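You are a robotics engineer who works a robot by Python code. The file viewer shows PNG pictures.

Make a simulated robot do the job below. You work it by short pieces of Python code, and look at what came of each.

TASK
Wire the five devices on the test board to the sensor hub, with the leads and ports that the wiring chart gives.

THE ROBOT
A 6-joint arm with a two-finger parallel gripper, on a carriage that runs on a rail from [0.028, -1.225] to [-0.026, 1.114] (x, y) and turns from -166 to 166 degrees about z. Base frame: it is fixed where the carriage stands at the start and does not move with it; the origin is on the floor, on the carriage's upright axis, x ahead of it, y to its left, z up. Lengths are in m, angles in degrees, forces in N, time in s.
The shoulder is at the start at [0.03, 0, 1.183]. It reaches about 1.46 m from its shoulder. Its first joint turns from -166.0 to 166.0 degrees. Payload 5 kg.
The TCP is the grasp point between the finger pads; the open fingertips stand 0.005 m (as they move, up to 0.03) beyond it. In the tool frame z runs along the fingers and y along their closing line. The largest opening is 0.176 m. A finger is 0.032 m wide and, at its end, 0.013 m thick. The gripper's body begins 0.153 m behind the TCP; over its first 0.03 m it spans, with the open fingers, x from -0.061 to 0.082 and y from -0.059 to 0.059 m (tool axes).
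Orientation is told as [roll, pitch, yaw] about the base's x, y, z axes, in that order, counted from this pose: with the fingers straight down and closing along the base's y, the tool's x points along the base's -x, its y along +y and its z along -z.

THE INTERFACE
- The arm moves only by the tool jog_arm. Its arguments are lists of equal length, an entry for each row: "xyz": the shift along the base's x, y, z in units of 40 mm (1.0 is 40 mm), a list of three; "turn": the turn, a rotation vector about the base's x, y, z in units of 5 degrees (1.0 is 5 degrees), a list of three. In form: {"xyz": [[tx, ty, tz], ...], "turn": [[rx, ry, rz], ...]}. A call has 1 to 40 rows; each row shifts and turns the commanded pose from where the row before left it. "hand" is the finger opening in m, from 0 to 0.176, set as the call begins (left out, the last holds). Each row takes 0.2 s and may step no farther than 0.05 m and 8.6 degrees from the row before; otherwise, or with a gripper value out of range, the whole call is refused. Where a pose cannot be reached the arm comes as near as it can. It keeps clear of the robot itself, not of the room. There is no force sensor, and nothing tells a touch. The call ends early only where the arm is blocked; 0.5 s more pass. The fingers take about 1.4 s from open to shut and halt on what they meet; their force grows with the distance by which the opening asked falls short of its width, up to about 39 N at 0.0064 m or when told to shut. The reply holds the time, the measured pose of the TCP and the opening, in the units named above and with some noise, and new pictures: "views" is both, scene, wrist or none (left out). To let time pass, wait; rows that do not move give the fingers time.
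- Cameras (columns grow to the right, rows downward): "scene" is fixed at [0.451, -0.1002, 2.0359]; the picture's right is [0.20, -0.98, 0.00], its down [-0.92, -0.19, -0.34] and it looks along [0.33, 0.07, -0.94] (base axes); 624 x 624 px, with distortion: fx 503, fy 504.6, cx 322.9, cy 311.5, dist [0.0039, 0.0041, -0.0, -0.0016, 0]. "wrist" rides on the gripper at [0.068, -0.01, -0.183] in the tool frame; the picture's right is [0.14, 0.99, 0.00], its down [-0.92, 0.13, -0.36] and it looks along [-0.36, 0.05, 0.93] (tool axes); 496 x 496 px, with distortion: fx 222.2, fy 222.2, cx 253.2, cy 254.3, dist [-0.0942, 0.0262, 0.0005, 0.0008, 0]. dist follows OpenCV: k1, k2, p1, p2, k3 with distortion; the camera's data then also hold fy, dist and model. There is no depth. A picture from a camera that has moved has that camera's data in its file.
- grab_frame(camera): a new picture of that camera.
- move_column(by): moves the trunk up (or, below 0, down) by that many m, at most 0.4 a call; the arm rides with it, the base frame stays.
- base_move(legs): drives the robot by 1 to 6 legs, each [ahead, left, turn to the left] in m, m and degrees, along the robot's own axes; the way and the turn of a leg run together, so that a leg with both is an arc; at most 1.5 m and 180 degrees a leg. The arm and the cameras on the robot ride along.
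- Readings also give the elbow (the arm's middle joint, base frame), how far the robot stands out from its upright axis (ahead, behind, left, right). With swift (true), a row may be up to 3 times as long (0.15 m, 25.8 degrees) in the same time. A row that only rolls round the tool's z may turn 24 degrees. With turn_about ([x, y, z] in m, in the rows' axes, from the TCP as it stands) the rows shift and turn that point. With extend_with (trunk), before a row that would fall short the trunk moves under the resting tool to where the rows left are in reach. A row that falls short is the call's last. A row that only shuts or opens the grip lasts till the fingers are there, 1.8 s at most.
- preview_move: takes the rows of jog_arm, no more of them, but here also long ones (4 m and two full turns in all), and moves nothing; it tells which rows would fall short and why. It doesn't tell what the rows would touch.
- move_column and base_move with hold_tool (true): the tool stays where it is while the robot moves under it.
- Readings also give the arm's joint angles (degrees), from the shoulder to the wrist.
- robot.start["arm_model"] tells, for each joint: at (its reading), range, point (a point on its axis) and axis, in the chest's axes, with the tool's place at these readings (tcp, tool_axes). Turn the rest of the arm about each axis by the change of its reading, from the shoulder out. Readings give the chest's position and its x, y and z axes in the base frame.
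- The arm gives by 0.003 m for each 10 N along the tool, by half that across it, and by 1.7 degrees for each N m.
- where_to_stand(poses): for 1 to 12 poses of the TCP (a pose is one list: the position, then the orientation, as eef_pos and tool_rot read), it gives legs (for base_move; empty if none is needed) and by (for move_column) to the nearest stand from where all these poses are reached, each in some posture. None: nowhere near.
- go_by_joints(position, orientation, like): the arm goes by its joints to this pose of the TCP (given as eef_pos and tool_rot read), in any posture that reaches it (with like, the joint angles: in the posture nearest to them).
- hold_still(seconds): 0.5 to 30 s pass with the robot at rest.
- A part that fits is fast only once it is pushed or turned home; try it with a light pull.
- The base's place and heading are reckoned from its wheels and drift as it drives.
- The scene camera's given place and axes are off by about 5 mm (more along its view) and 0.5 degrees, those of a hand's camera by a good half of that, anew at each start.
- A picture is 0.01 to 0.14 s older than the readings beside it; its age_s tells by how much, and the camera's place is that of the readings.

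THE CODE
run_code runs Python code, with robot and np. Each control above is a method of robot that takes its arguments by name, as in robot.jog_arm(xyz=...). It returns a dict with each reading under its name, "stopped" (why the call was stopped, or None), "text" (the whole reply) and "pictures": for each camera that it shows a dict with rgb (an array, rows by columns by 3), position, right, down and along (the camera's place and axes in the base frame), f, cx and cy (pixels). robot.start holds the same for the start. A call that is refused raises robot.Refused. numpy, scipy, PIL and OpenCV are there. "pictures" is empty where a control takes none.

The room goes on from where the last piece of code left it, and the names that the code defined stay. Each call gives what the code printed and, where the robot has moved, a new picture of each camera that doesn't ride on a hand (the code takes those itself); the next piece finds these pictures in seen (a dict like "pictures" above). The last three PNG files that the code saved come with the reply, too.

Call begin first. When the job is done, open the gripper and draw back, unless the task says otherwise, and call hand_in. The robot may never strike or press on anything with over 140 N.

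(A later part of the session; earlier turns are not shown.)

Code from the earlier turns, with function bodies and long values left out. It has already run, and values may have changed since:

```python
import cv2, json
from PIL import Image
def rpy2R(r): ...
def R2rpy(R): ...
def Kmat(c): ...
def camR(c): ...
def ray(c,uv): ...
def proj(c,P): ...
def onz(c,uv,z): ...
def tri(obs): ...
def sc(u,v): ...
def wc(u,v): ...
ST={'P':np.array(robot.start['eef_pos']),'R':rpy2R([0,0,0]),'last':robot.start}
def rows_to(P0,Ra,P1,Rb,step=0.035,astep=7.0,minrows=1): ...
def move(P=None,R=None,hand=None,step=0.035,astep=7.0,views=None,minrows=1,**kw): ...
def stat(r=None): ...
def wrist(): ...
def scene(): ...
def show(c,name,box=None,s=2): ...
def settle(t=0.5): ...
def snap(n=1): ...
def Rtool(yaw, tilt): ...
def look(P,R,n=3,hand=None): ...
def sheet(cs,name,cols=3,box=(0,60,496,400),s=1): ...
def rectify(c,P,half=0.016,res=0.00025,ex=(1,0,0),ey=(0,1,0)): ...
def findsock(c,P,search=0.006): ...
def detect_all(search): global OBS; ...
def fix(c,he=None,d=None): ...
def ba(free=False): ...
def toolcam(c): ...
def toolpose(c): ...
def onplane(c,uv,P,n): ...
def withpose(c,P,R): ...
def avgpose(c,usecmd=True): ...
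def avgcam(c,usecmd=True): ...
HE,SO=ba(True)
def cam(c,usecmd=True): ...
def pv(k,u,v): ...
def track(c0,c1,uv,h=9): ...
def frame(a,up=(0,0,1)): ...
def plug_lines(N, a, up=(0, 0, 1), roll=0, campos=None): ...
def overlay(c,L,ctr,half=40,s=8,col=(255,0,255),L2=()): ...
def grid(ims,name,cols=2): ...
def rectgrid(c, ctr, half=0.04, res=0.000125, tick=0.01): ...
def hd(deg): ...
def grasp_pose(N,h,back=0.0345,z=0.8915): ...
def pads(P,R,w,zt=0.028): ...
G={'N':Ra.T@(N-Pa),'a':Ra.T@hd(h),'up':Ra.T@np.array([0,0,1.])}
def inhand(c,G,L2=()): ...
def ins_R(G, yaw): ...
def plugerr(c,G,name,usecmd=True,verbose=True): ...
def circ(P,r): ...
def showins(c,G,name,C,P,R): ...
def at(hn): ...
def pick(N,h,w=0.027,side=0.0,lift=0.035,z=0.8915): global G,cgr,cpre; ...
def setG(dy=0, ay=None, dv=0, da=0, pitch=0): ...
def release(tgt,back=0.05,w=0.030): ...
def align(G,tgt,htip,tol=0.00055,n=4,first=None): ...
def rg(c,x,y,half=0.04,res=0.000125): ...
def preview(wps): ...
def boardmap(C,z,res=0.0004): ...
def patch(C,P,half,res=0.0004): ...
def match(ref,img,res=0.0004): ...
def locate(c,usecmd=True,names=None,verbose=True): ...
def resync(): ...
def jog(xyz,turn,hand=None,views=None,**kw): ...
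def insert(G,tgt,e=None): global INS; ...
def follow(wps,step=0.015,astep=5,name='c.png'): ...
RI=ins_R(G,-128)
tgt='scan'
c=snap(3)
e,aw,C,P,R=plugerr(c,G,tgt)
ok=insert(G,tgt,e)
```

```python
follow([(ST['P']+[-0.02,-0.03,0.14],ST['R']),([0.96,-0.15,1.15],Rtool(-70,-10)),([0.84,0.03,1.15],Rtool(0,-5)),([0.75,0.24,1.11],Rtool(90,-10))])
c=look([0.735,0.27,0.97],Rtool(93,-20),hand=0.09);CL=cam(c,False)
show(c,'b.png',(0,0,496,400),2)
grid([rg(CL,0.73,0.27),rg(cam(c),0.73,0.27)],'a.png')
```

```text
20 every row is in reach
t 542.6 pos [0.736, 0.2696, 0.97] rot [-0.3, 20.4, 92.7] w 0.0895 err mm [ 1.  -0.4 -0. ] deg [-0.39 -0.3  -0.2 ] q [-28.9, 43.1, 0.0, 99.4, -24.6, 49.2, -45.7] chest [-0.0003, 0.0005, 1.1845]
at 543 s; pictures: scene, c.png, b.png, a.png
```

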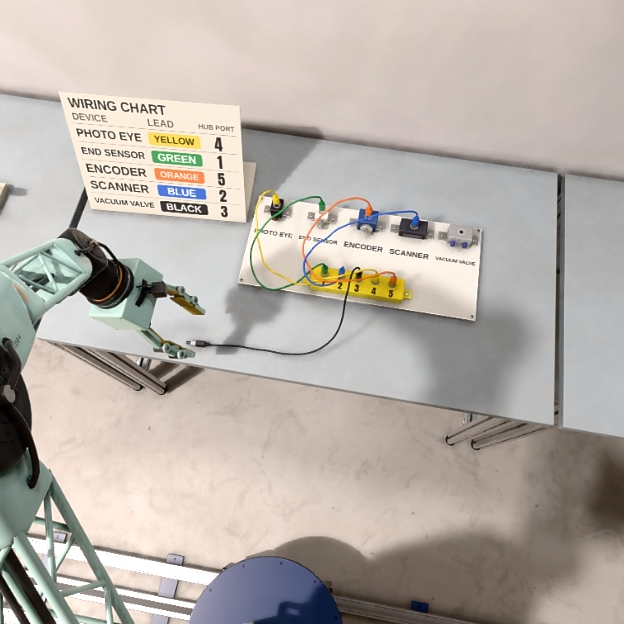

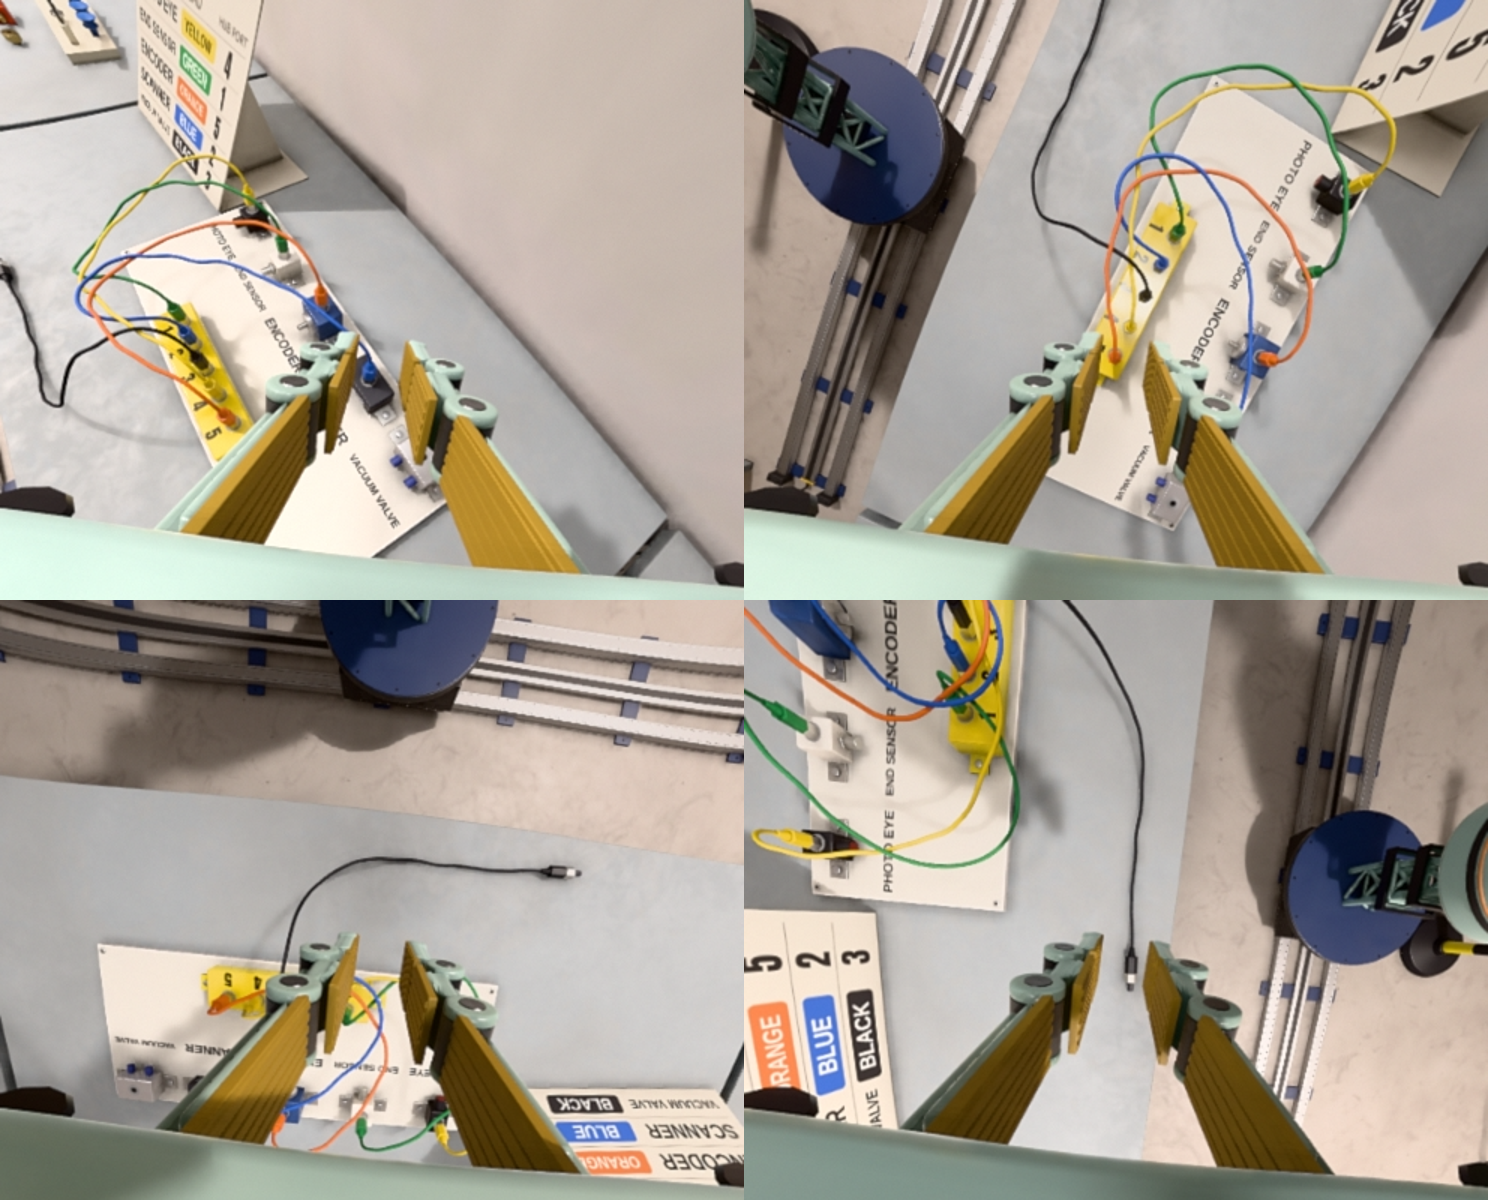

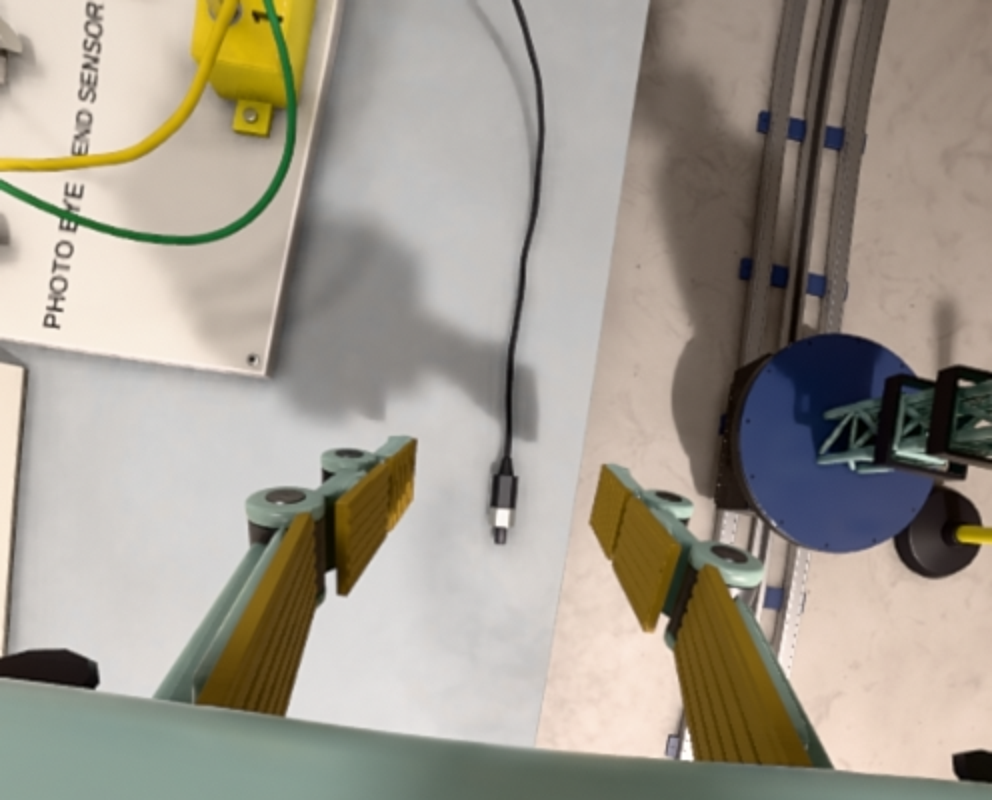

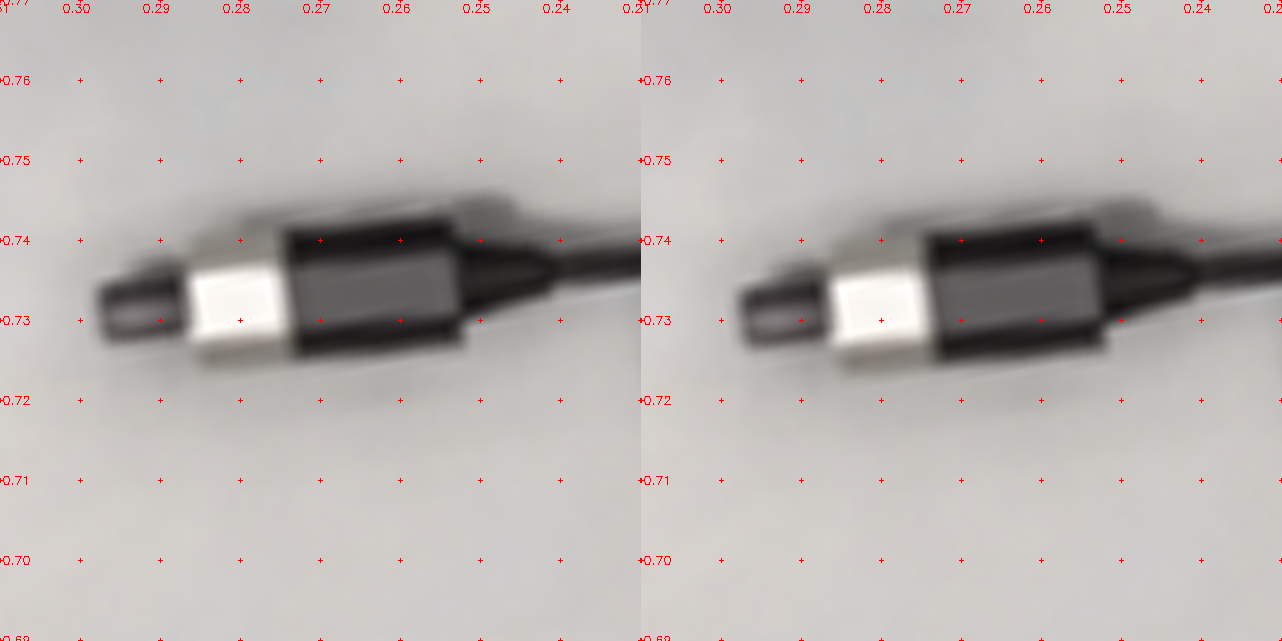

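```python
c=pick([0.7317,0.2860],94.7)
setG(dy=-0.0002)
RI=ins_R(G,-140);tgt='valve'
follow([([0.78,0.22,1.08],Rtool(85,10)),([0.88,0.10,1.19],Rtool(35,0)),([0.97,-0.06,1.19],Rtool(-35,0)),([1.02,-0.20,1.13],Rtool(-115,-15)),(at(0.10)+[-0.02,0.0,0],RI)])
settle();stat();c=snap(2);show(c,'b.png',(0,0,496,400),2)
```

```text
t 548.6 pos [0.7363, 0.2519, 0.8915] rot [0.0, -44.8, 94.4] w 0.0274 err mm [2.8 0.2 0. ] deg [-0.2  -0.02 -0.3 ] q [-1.4, 50.8, 0.0, 110.6, 69.6, 48.6, -154.9] chest [-0.0004, 0.0005, 1.1845]
t 550.8 pos [0.736, 0.252, 0.8915] rot [0.0, -44.9, 94.6] w 0.0173 err mm [2.5 0.3 0. ] deg [-0.1  -0.01 -0.1 ] q [-1.4, 50.9, 0.0, 110.5, 69.7, 48.8, -155.2] chest [-0.0004, 0.0005, 1.1845]
{'N': array([-0.0071,  0.001 ,  0.0409]), 'a': array([-0.7079,  0.0013,  0.7063]), 'up': array([-0.7063, -0.0004, -0.7079])}
w 0.0173
23 every row is in reach
t 569.1 pos [1.0996, -0.3325, 1.0418] rot [-0.4, 45.2, -140.5] w 0.0173 err mm [1.5 1.  2.2] deg [ 0.3   0.07 -0.22] q [28.6, 59.6, 0.0, 60.8, 54.3, 54.7, 80.6] chest [-0.0003, 0.0005, 1.1845]
at 569 s; pictures: scene, a.png, c.png, b.png
```

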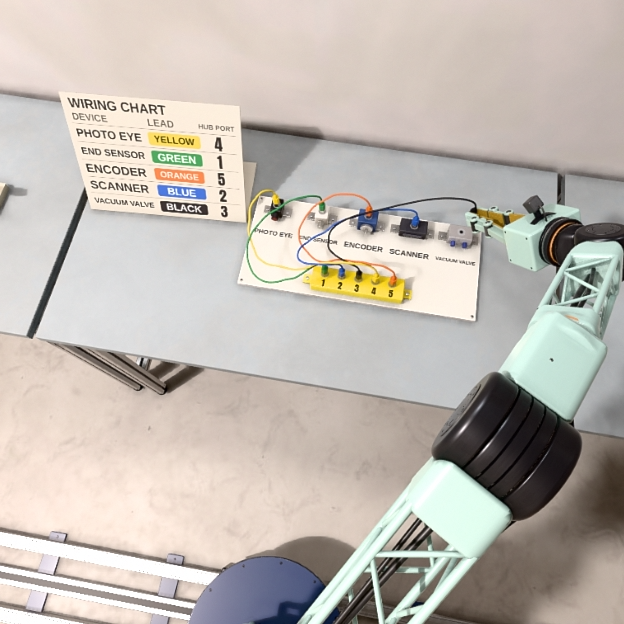

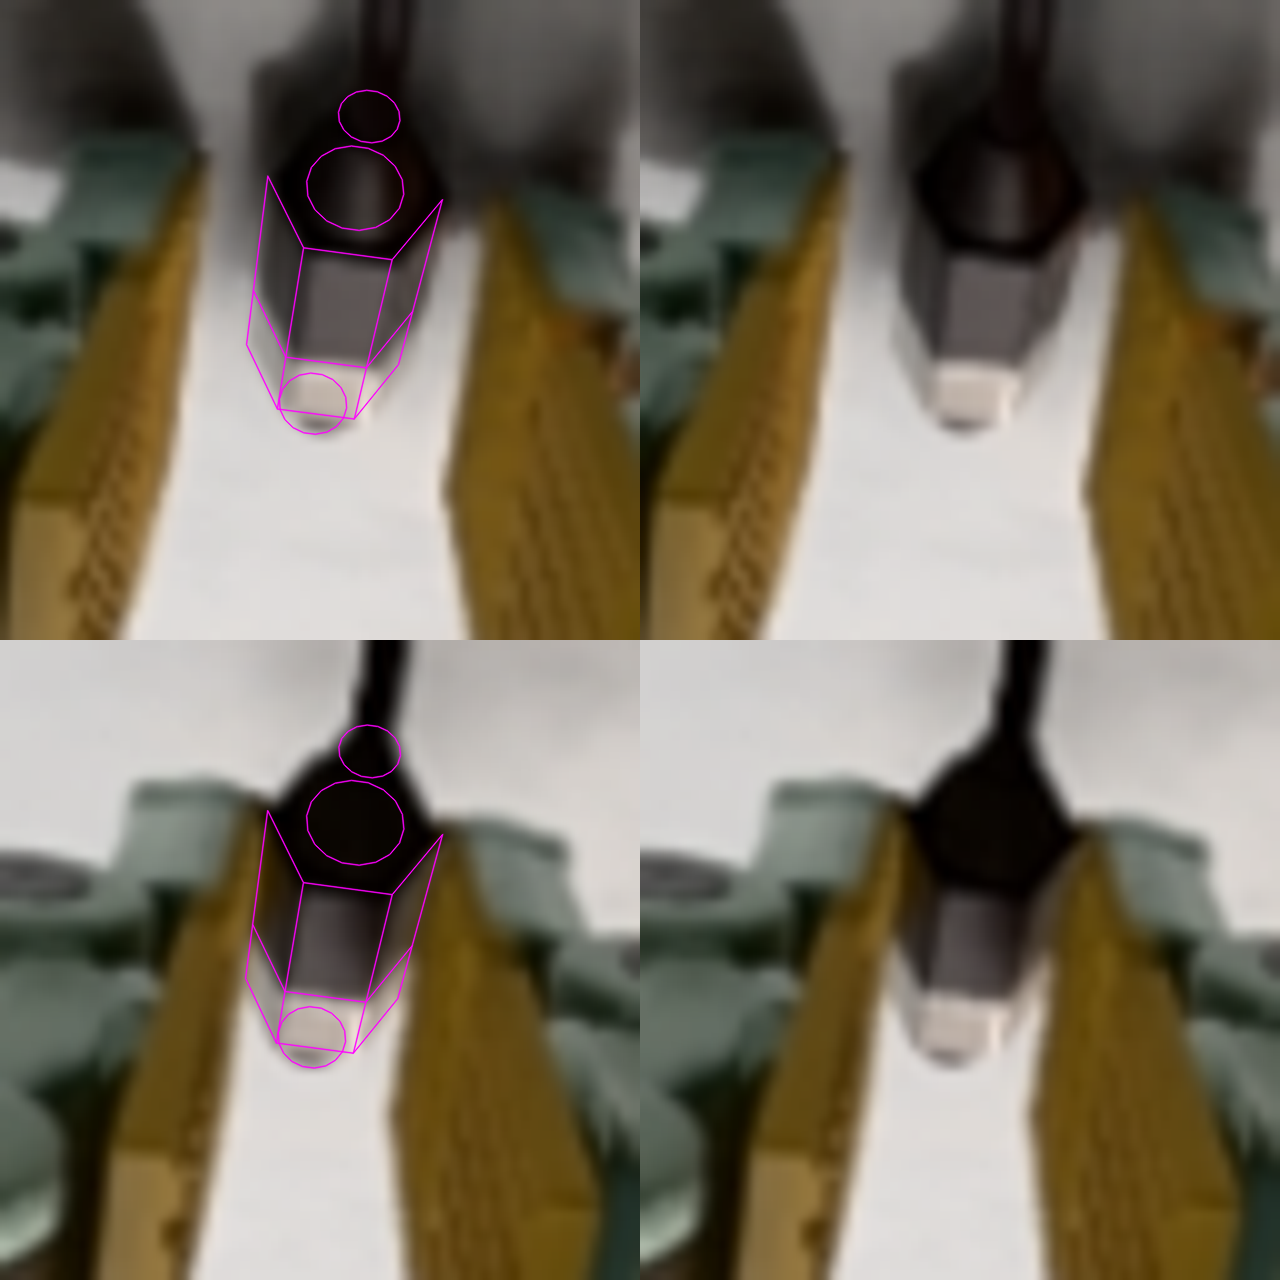

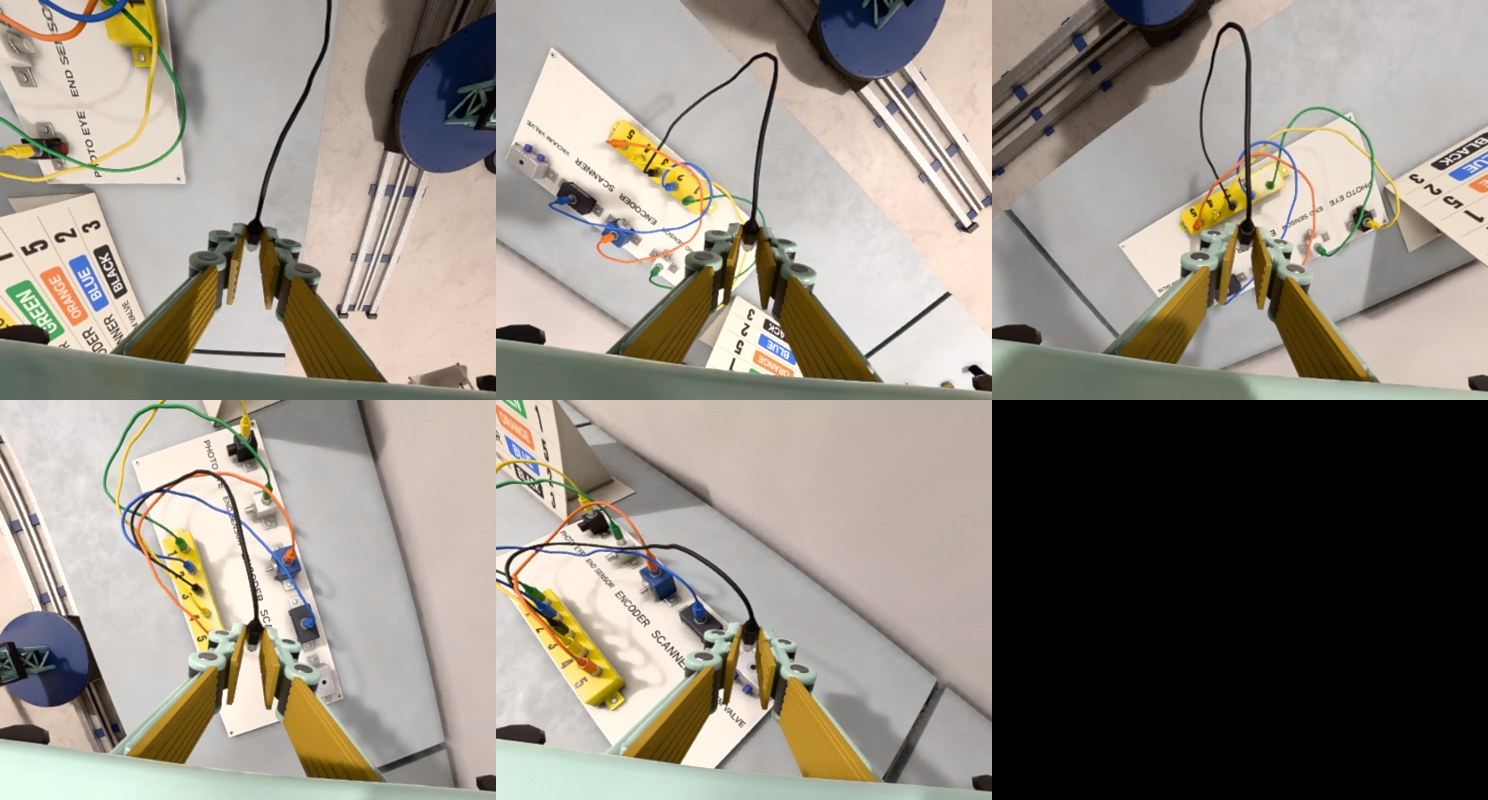

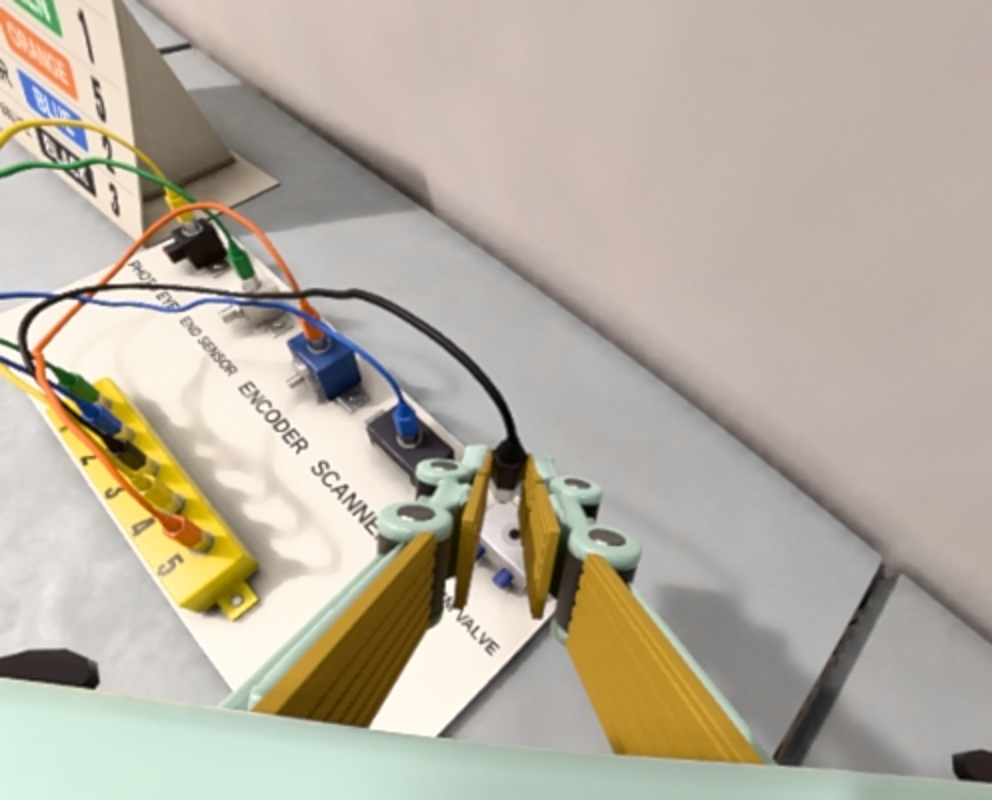

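```python
resync()
move(at(0.035),RI,step=0.012)
settle();stat();c=snap(3)
e,aw,C,P,R=plugerr(c,G,tgt)
grid(showins(c,G,tgt,C,P,R),'b.png')
```

```text
t 572.0 pos [1.1187, -0.3321, 0.9748] rot [0.4, 45.2, -139.7] w 0.0173 err mm [0.6 1.4 0.2] deg [-0.13 -0.29  0.02] q [28.1, 64.5, 0.0, 57.7, 55.6, 53.0, 78.4] chest [-0.0003, 0.0005, 1.1845]
 loc [('valve', [-0.09, -0.05]), (11, [-0.01, -0.03]), (12, [-0.01, -0.06]), (13, [-0.04, -0.02]), (14, [0.04, 0.07]), (15, [-0.03, 0.03]), (16, [0.02, 0.03]), (17, [0.06, 0.05]), (18, [0.09, 0.02]), (23, [0.0, 0.04])] d [-0.47  0.35 -0.21] [-0.01 -0.    0.05]
 tip-socket mm [-0.55  1.86 23.62] nut [-0.6   1.87 35.12] lean deg [ 0.23 -0.05] w 0.0173
at 572 s; pictures: scene, b.png
```

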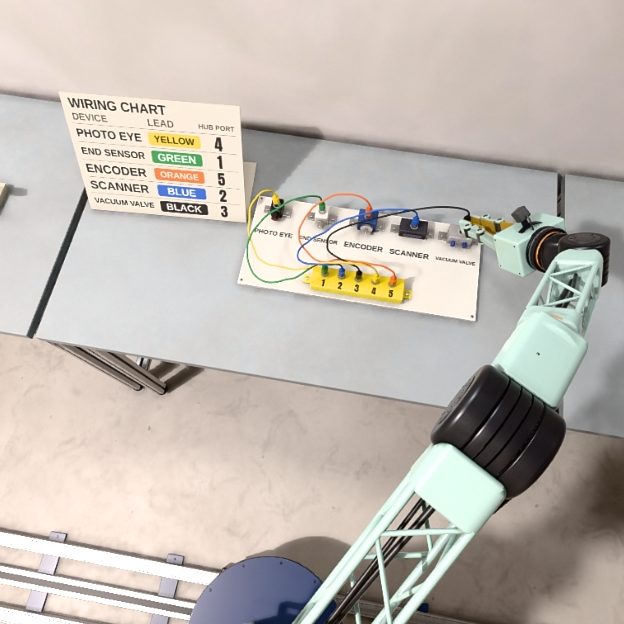

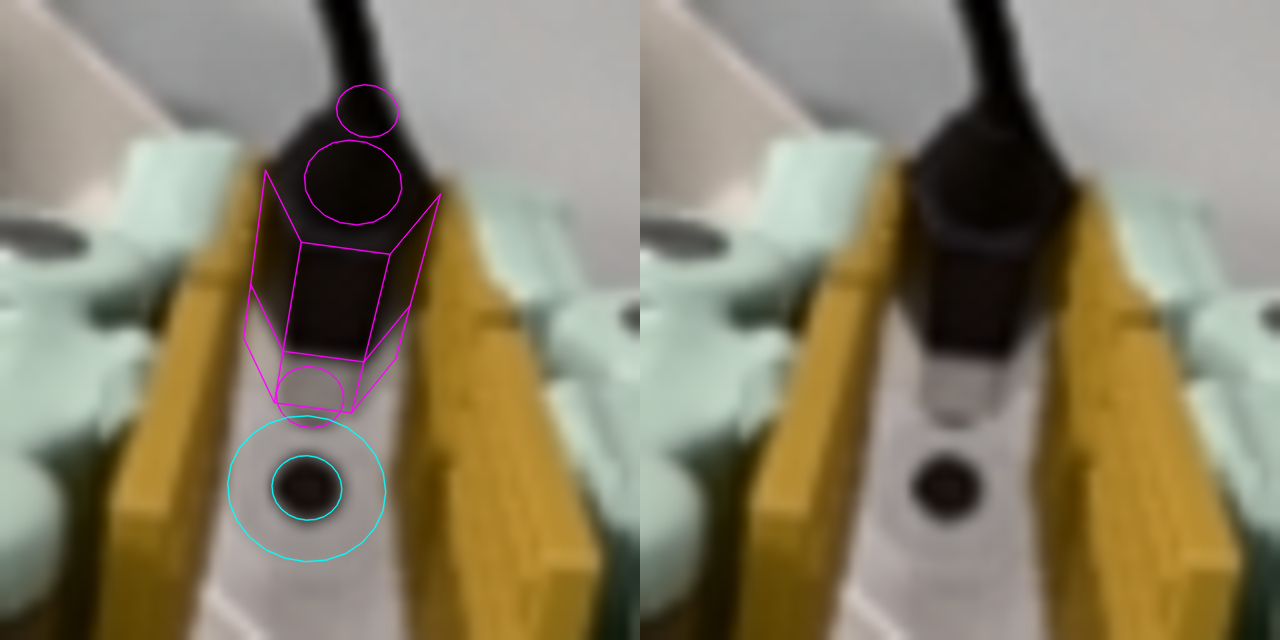

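```python
ok=insert(G,tgt,e);print(ok)
if ok: release(tgt)
```

```text
n 10 tip-socket mm [-0.34  0.56 15.4 ] nut [-0.39  0.57 26.9 ] lean deg [ 0.3  -0.03] w 0.0173
 n 10 tip-socket mm [-0.1  -0.35 15.28] nut [-0.16 -0.34 26.78] lean deg [ 0.31 -0.03] w 0.0173
 n 9 tip-socket mm [ 0.16 -0.26  3.07] nut [ 0.1  -0.26 14.57] lean deg [ 0.27 -0.01] w 0.0173
cmd tip -1.0 n 9 tip-socket mm [-0.13  0.04 -0.39] nut [-0.19  0.   11.11] lean deg [0.3  0.19] w 0.0173
cmd tip -3.5 n 11 tip-socket mm [ 0.01  0.09 -2.44] nut [-0.06  0.02  9.06] lean deg [0.37 0.37] w 0.0173
cmd tip -6.0 n 11 tip-socket mm [-0.08  0.09 -4.32] nut [-0.19  0.01  7.18] lean deg [0.53 0.39] w 0.0173
cmd tip -9.0 n 11 tip-socket mm [-0.06  0.12 -5.59] nut [-0.18  0.02  5.91] lean deg [0.62 0.48] w 0.0173
cmd tip -12.0 n 11 tip-socket mm [-0.01  0.01 -6.7 ] nut [-0.15 -0.11  4.8 ] lean deg [0.71 0.59] w 0.0173
cmd tip -14.0 n 11 tip-socket mm [-0.05 -0.02 -9.62] nut [-0.21 -0.1   1.88] lean deg [0.76 0.4 ] w 0.0173
cmd tip -15.5 n 11 tip-socket mm [  0.01  -0.07 -10.94] nut [-0.13 -0.16  0.56] lean deg [0.7  0.45] w 0.0173
cmd tip -17.0 n 11 tip-socket mm [  0.01  -0.08 -10.91] nut [-0.14 -0.17  0.59] lean deg [0.74 0.44] w 0.0173
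pull  cmd -8.9 n 11 tip-socket mm [ -0.11  -0.15 -10.92] nut [-0.1  -0.14  0.58] lean deg [-0.07 -0.04] w 0.0173
True
 n 7
at 590 s; pictures: scene, a.png, b.png, c.png
```

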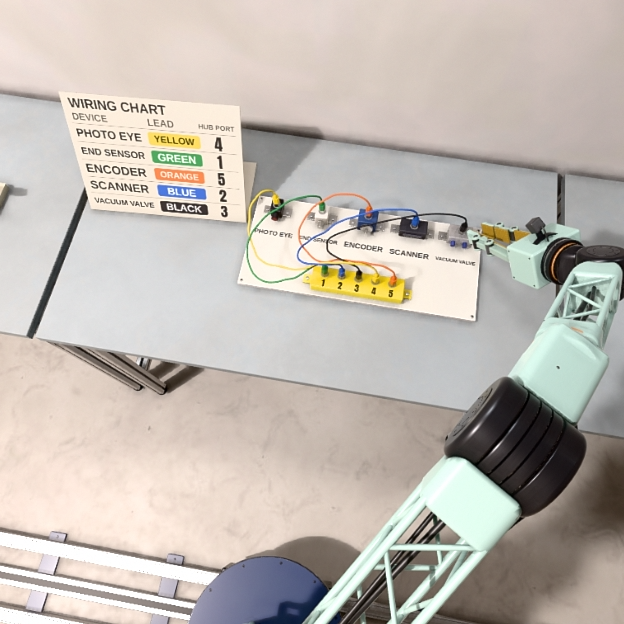

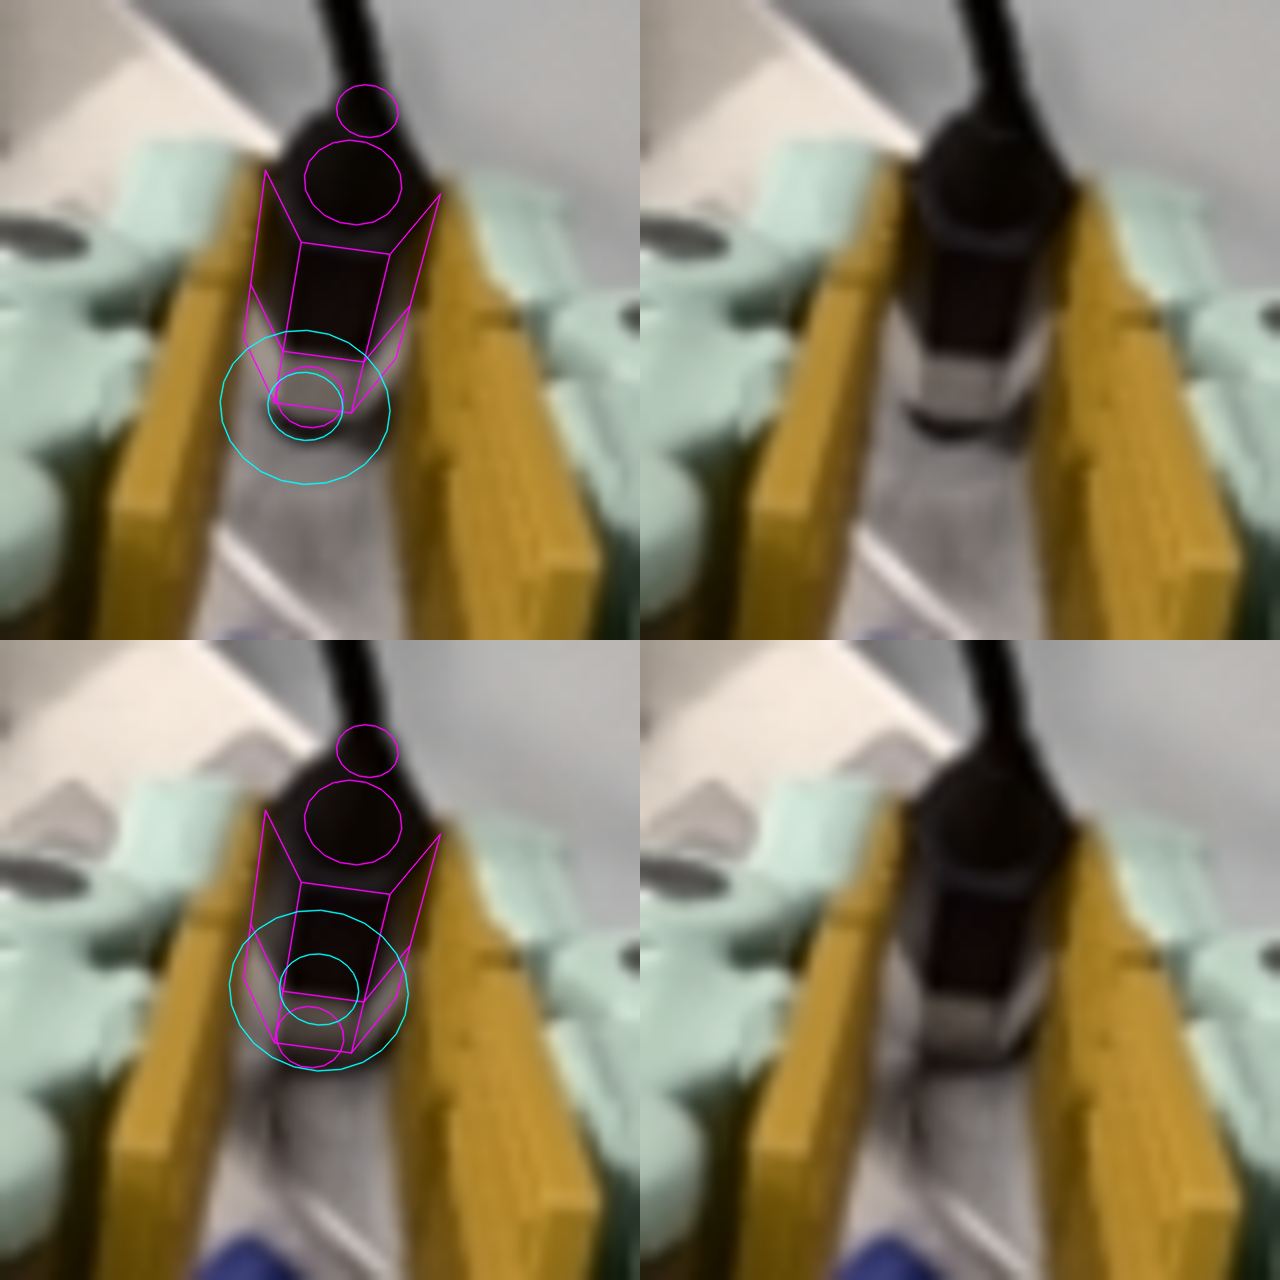

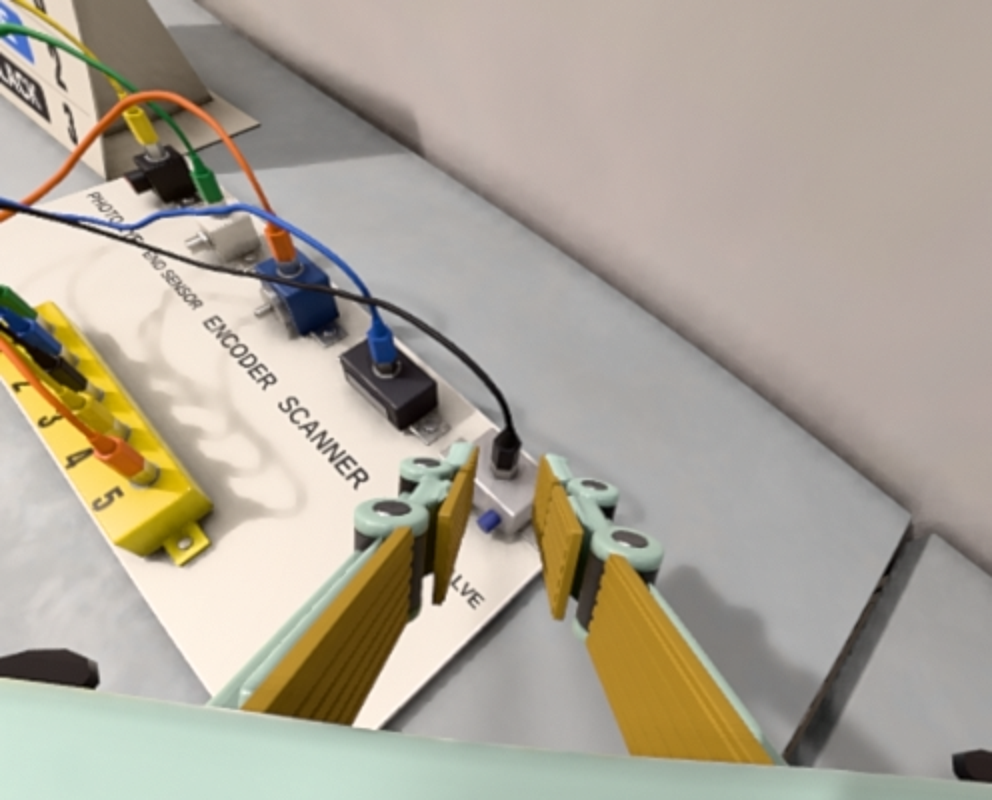

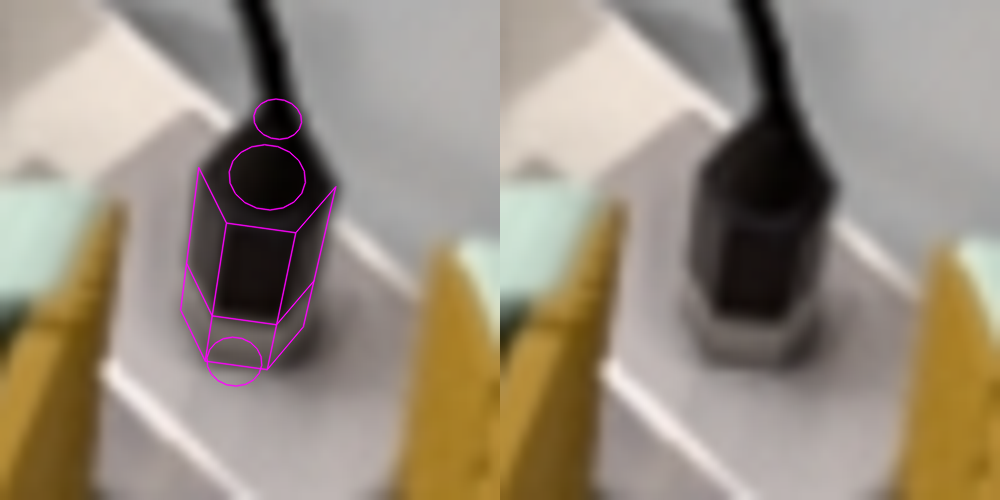

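```python
def seatview(c,names,half=20,s=7):
    P,R,C=locate(c,names=['none'],verbose=False);o=[];o2=[]
    for n in names:
        up=C['position']-SO[n];up[2]=0
        L=[circ(SO[n]+[0,0,h],0.0081) for h in(0,0.012,0.034)]
        im=overlay(C,L,SO[n]+[0,0,0.016],half=half,s=s);cv2.putText(im,n,(4,18),0,0.6,(255,0,0),2);o.append(im);o2.append(overlay(C,[],SO[n]+[0,0,0.016],half=half,s=s))
    return np.vstack([np.hstack(o),np.hstack(o2)])
follow([(ST['P']+[-0.04,-0.05,0.08],ST['R']),([0.98,-0.42,1.07],Rtool(-90,0)),([0.90,-0.36,1.07],Rtool(0,0)),([0.87,-0.28,1.03],Rtool(45,10))])
cA=look([0.86,-0.18,0.965],Rtool(40,45),n=4,hand=0.13);show(cA,'b.png',(60,60,440,330),3.5)
Image.fromarray(seatview(cA,['h5','h4','h3','h2','h1'])).save('a.png')
move([0.90,-0.33,1.0],Rtool(55,45))
cB=look([1.03,-0.36,0.97],Rtool(55,45),n=4,hand=0.13)
Image.fromarray(seatview(cB,['valve','scan','enc','end','eye'])).save('c.png')
```

```text
18 every row is in reach
t 604.3 pos [0.8617, -0.1811, 0.9638] rot [-0.3, -44.8, 40.2] w 0.1299 err mm [ 1.7 -1.1 -1.2] deg [-0.29  0.02 -0.01] q [26.9, 45.3, 0.0, 110.0, 86.1, 40.4, -143.9] chest [0.0003, 0.0002, 1.1848]
Traceback (most recent call last):
  File "code63", line 11, in <module>
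    Image.fromarray(seatview(cA,['h5','h4','h3','h2','h1'])).save('a.png')
                    ~~~~~~~~^^^^^^^^^^^^^^^^^^^^^^^^^^^^^^^
  File "code63", line 3, in seatview
    P,R,C=locate(c,names=['none'],verbose=False);o=[];o2=[]
          ~~~~~~^^^^^^^^^^^^^^^^^^^^^^^^^^^^^^^^
  File "code41", line 20, in locate
    f=findsock(C,SO[n],0.004)
                 ~~^^^
KeyError: 'none'
at 604 s; pictures: scene, c.png, b.png
```

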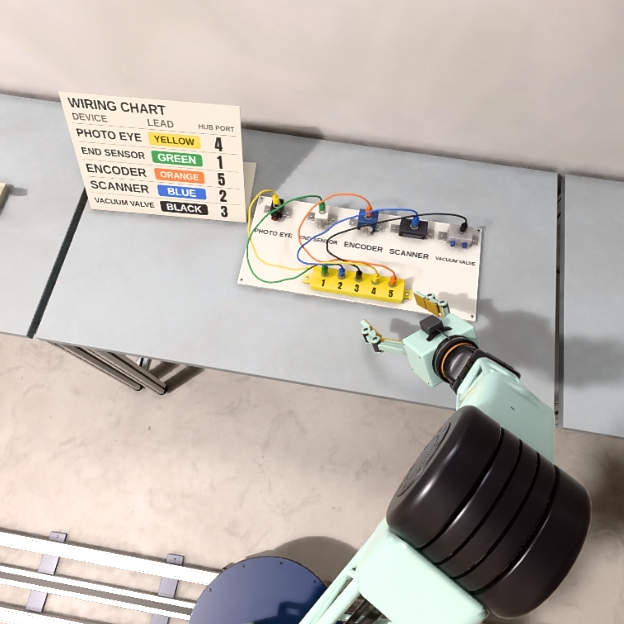

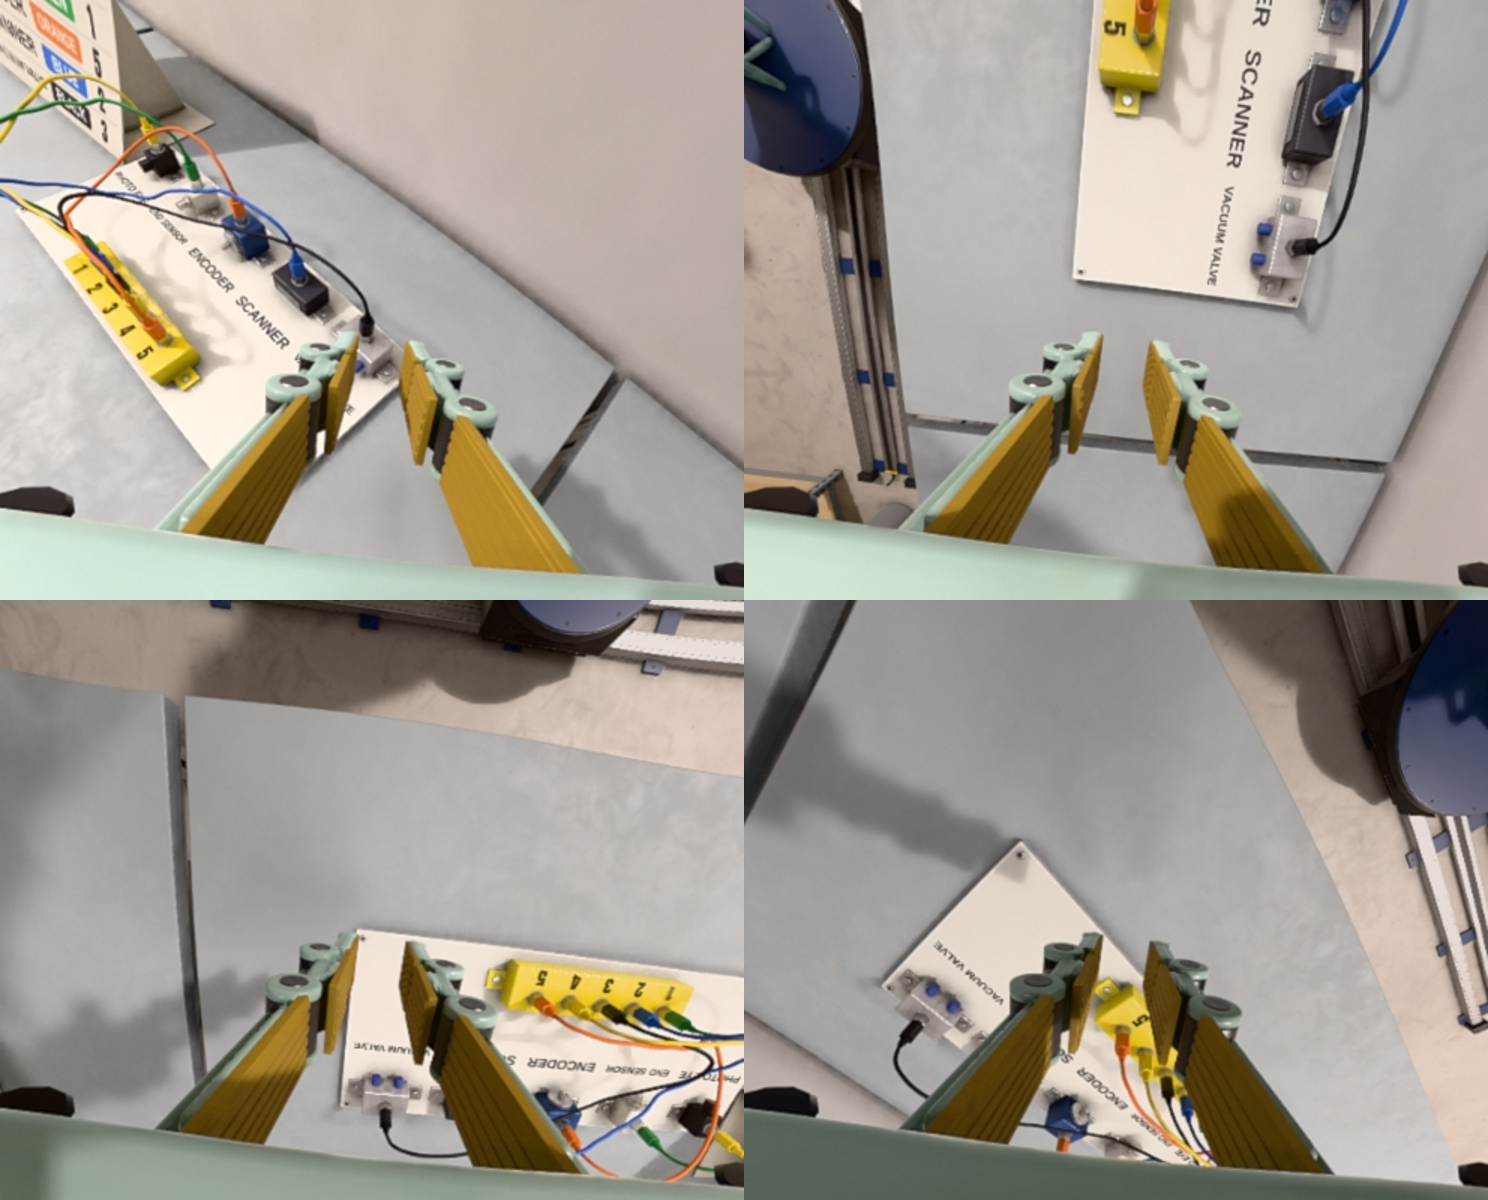

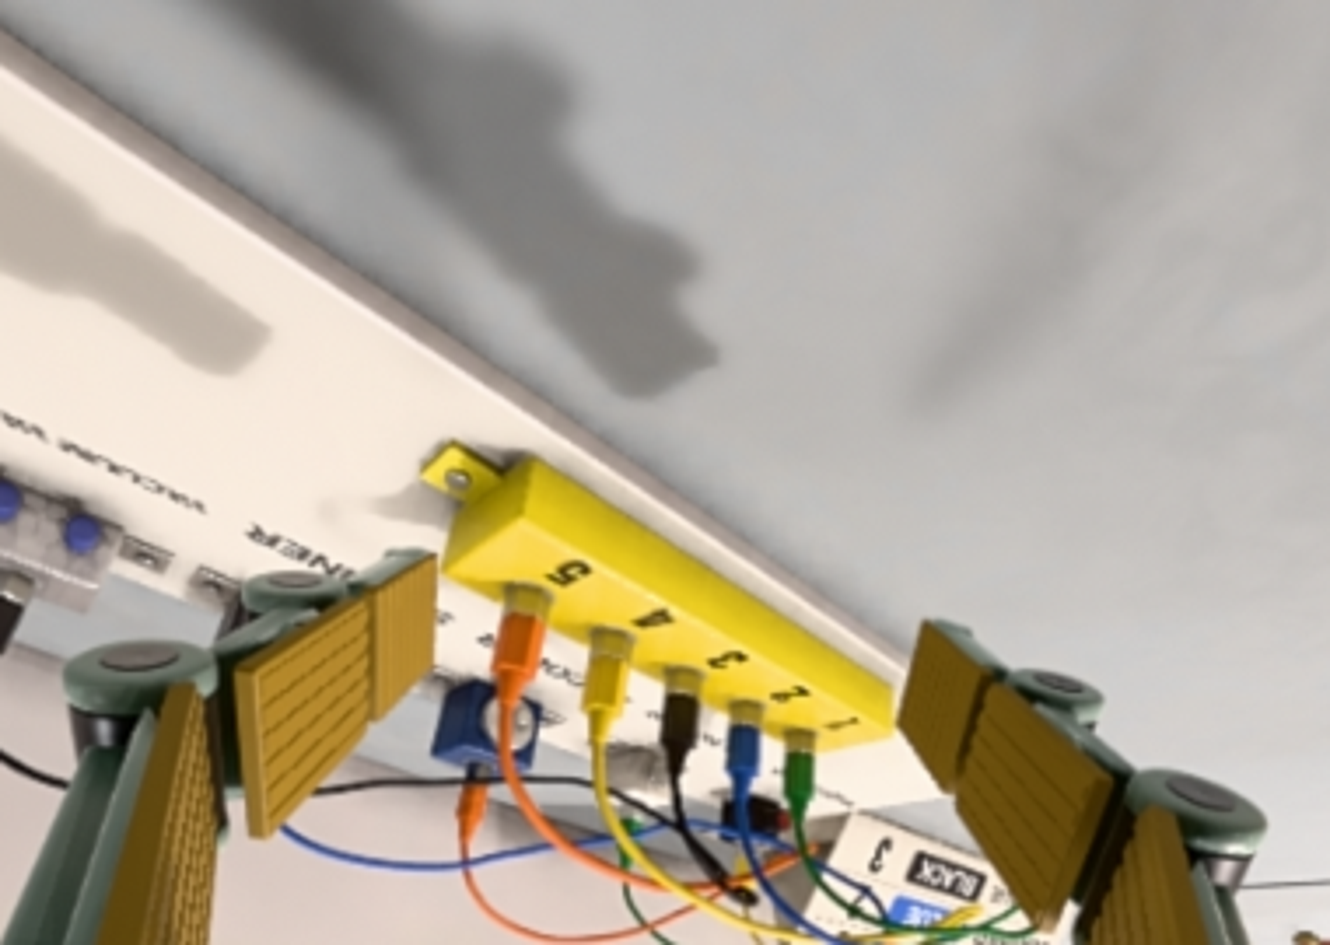

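```python
def seatview(c,names,half=20,s=7):
    P,R,C=locate(c,usecmd=False,verbose=False);o=[];o2=[]
    for n in names:
        L=[circ(SO[n]+[0,0,h],0.0081) for h in(0,0.012,0.034)]
        im=overlay(C,L,SO[n]+[0,0,0.016],half=half,s=s)[::-1,::-1].copy();cv2.putText(im,n,(4,18),0,0.6,(255,0,0),2);o.append(im);o2.append(overlay(C,[],SO[n]+[0,0,0.016],half=half,s=s)[::-1,::-1])
    return np.vstack([np.hstack(o),np.hstack(o2)])
Image.fromarray(seatview(cA,['h5','h4','h3','h2','h1'])).save('a.png')
move([0.88,-0.30,1.0],Rtool(45,45))
cB=look([1.03,-0.30,0.965],Rtool(45,45),n=4,hand=0.13)
Image.fromarray(seatview(cB,['valve','scan','enc','end','eye'])).save('b.png')
move([0.92,-0.36,1.03],Rtool(45,30),hand=0.06)
follow([([0.82,-0.25,1.12],Rtool(20,0)),([0.78,0.20,1.12],Rtool(-20,0)),([0.86,0.36,1.06],Rtool(-55,10))],step=0.03,name='d.png')
cC=look([0.97,0.32,0.965],Rtool(-50,45),n=4,hand=0.07)
Image.fromarray(seatview(cC,['eye','end','enc','h1','h2'],half=14,s=10)).save('c.png')
```

```text
n 6t 607.8 pos [1.0309, -0.2993, 0.968] rot [0.0, -44.6, 45.2] w 0.1301 err mm [0.9 0.7 3. ] deg [-0.28  0.28  0.2 ] q [29.0, 58.5, 0.0, 73.6, 59.4, 51.7, -114.6] chest [0.001, -0.0006, 1.184]
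 n 1018 every row is in reach
t 620.9 pos [0.9715, 0.3208, 0.9664] rot [-0.2, -44.6, -49.8] w 0.0701 err mm [1.5 0.8 1.4] deg [0.21 0.37 0.06] q [-32.3, 57.0, 0.0, 77.5, -57.4, 55.6, 120.7] chest [0.001, -0.0006, 1.184]
 n 1
at 621 s; pictures: scene, b.png, d.png, c.png
```

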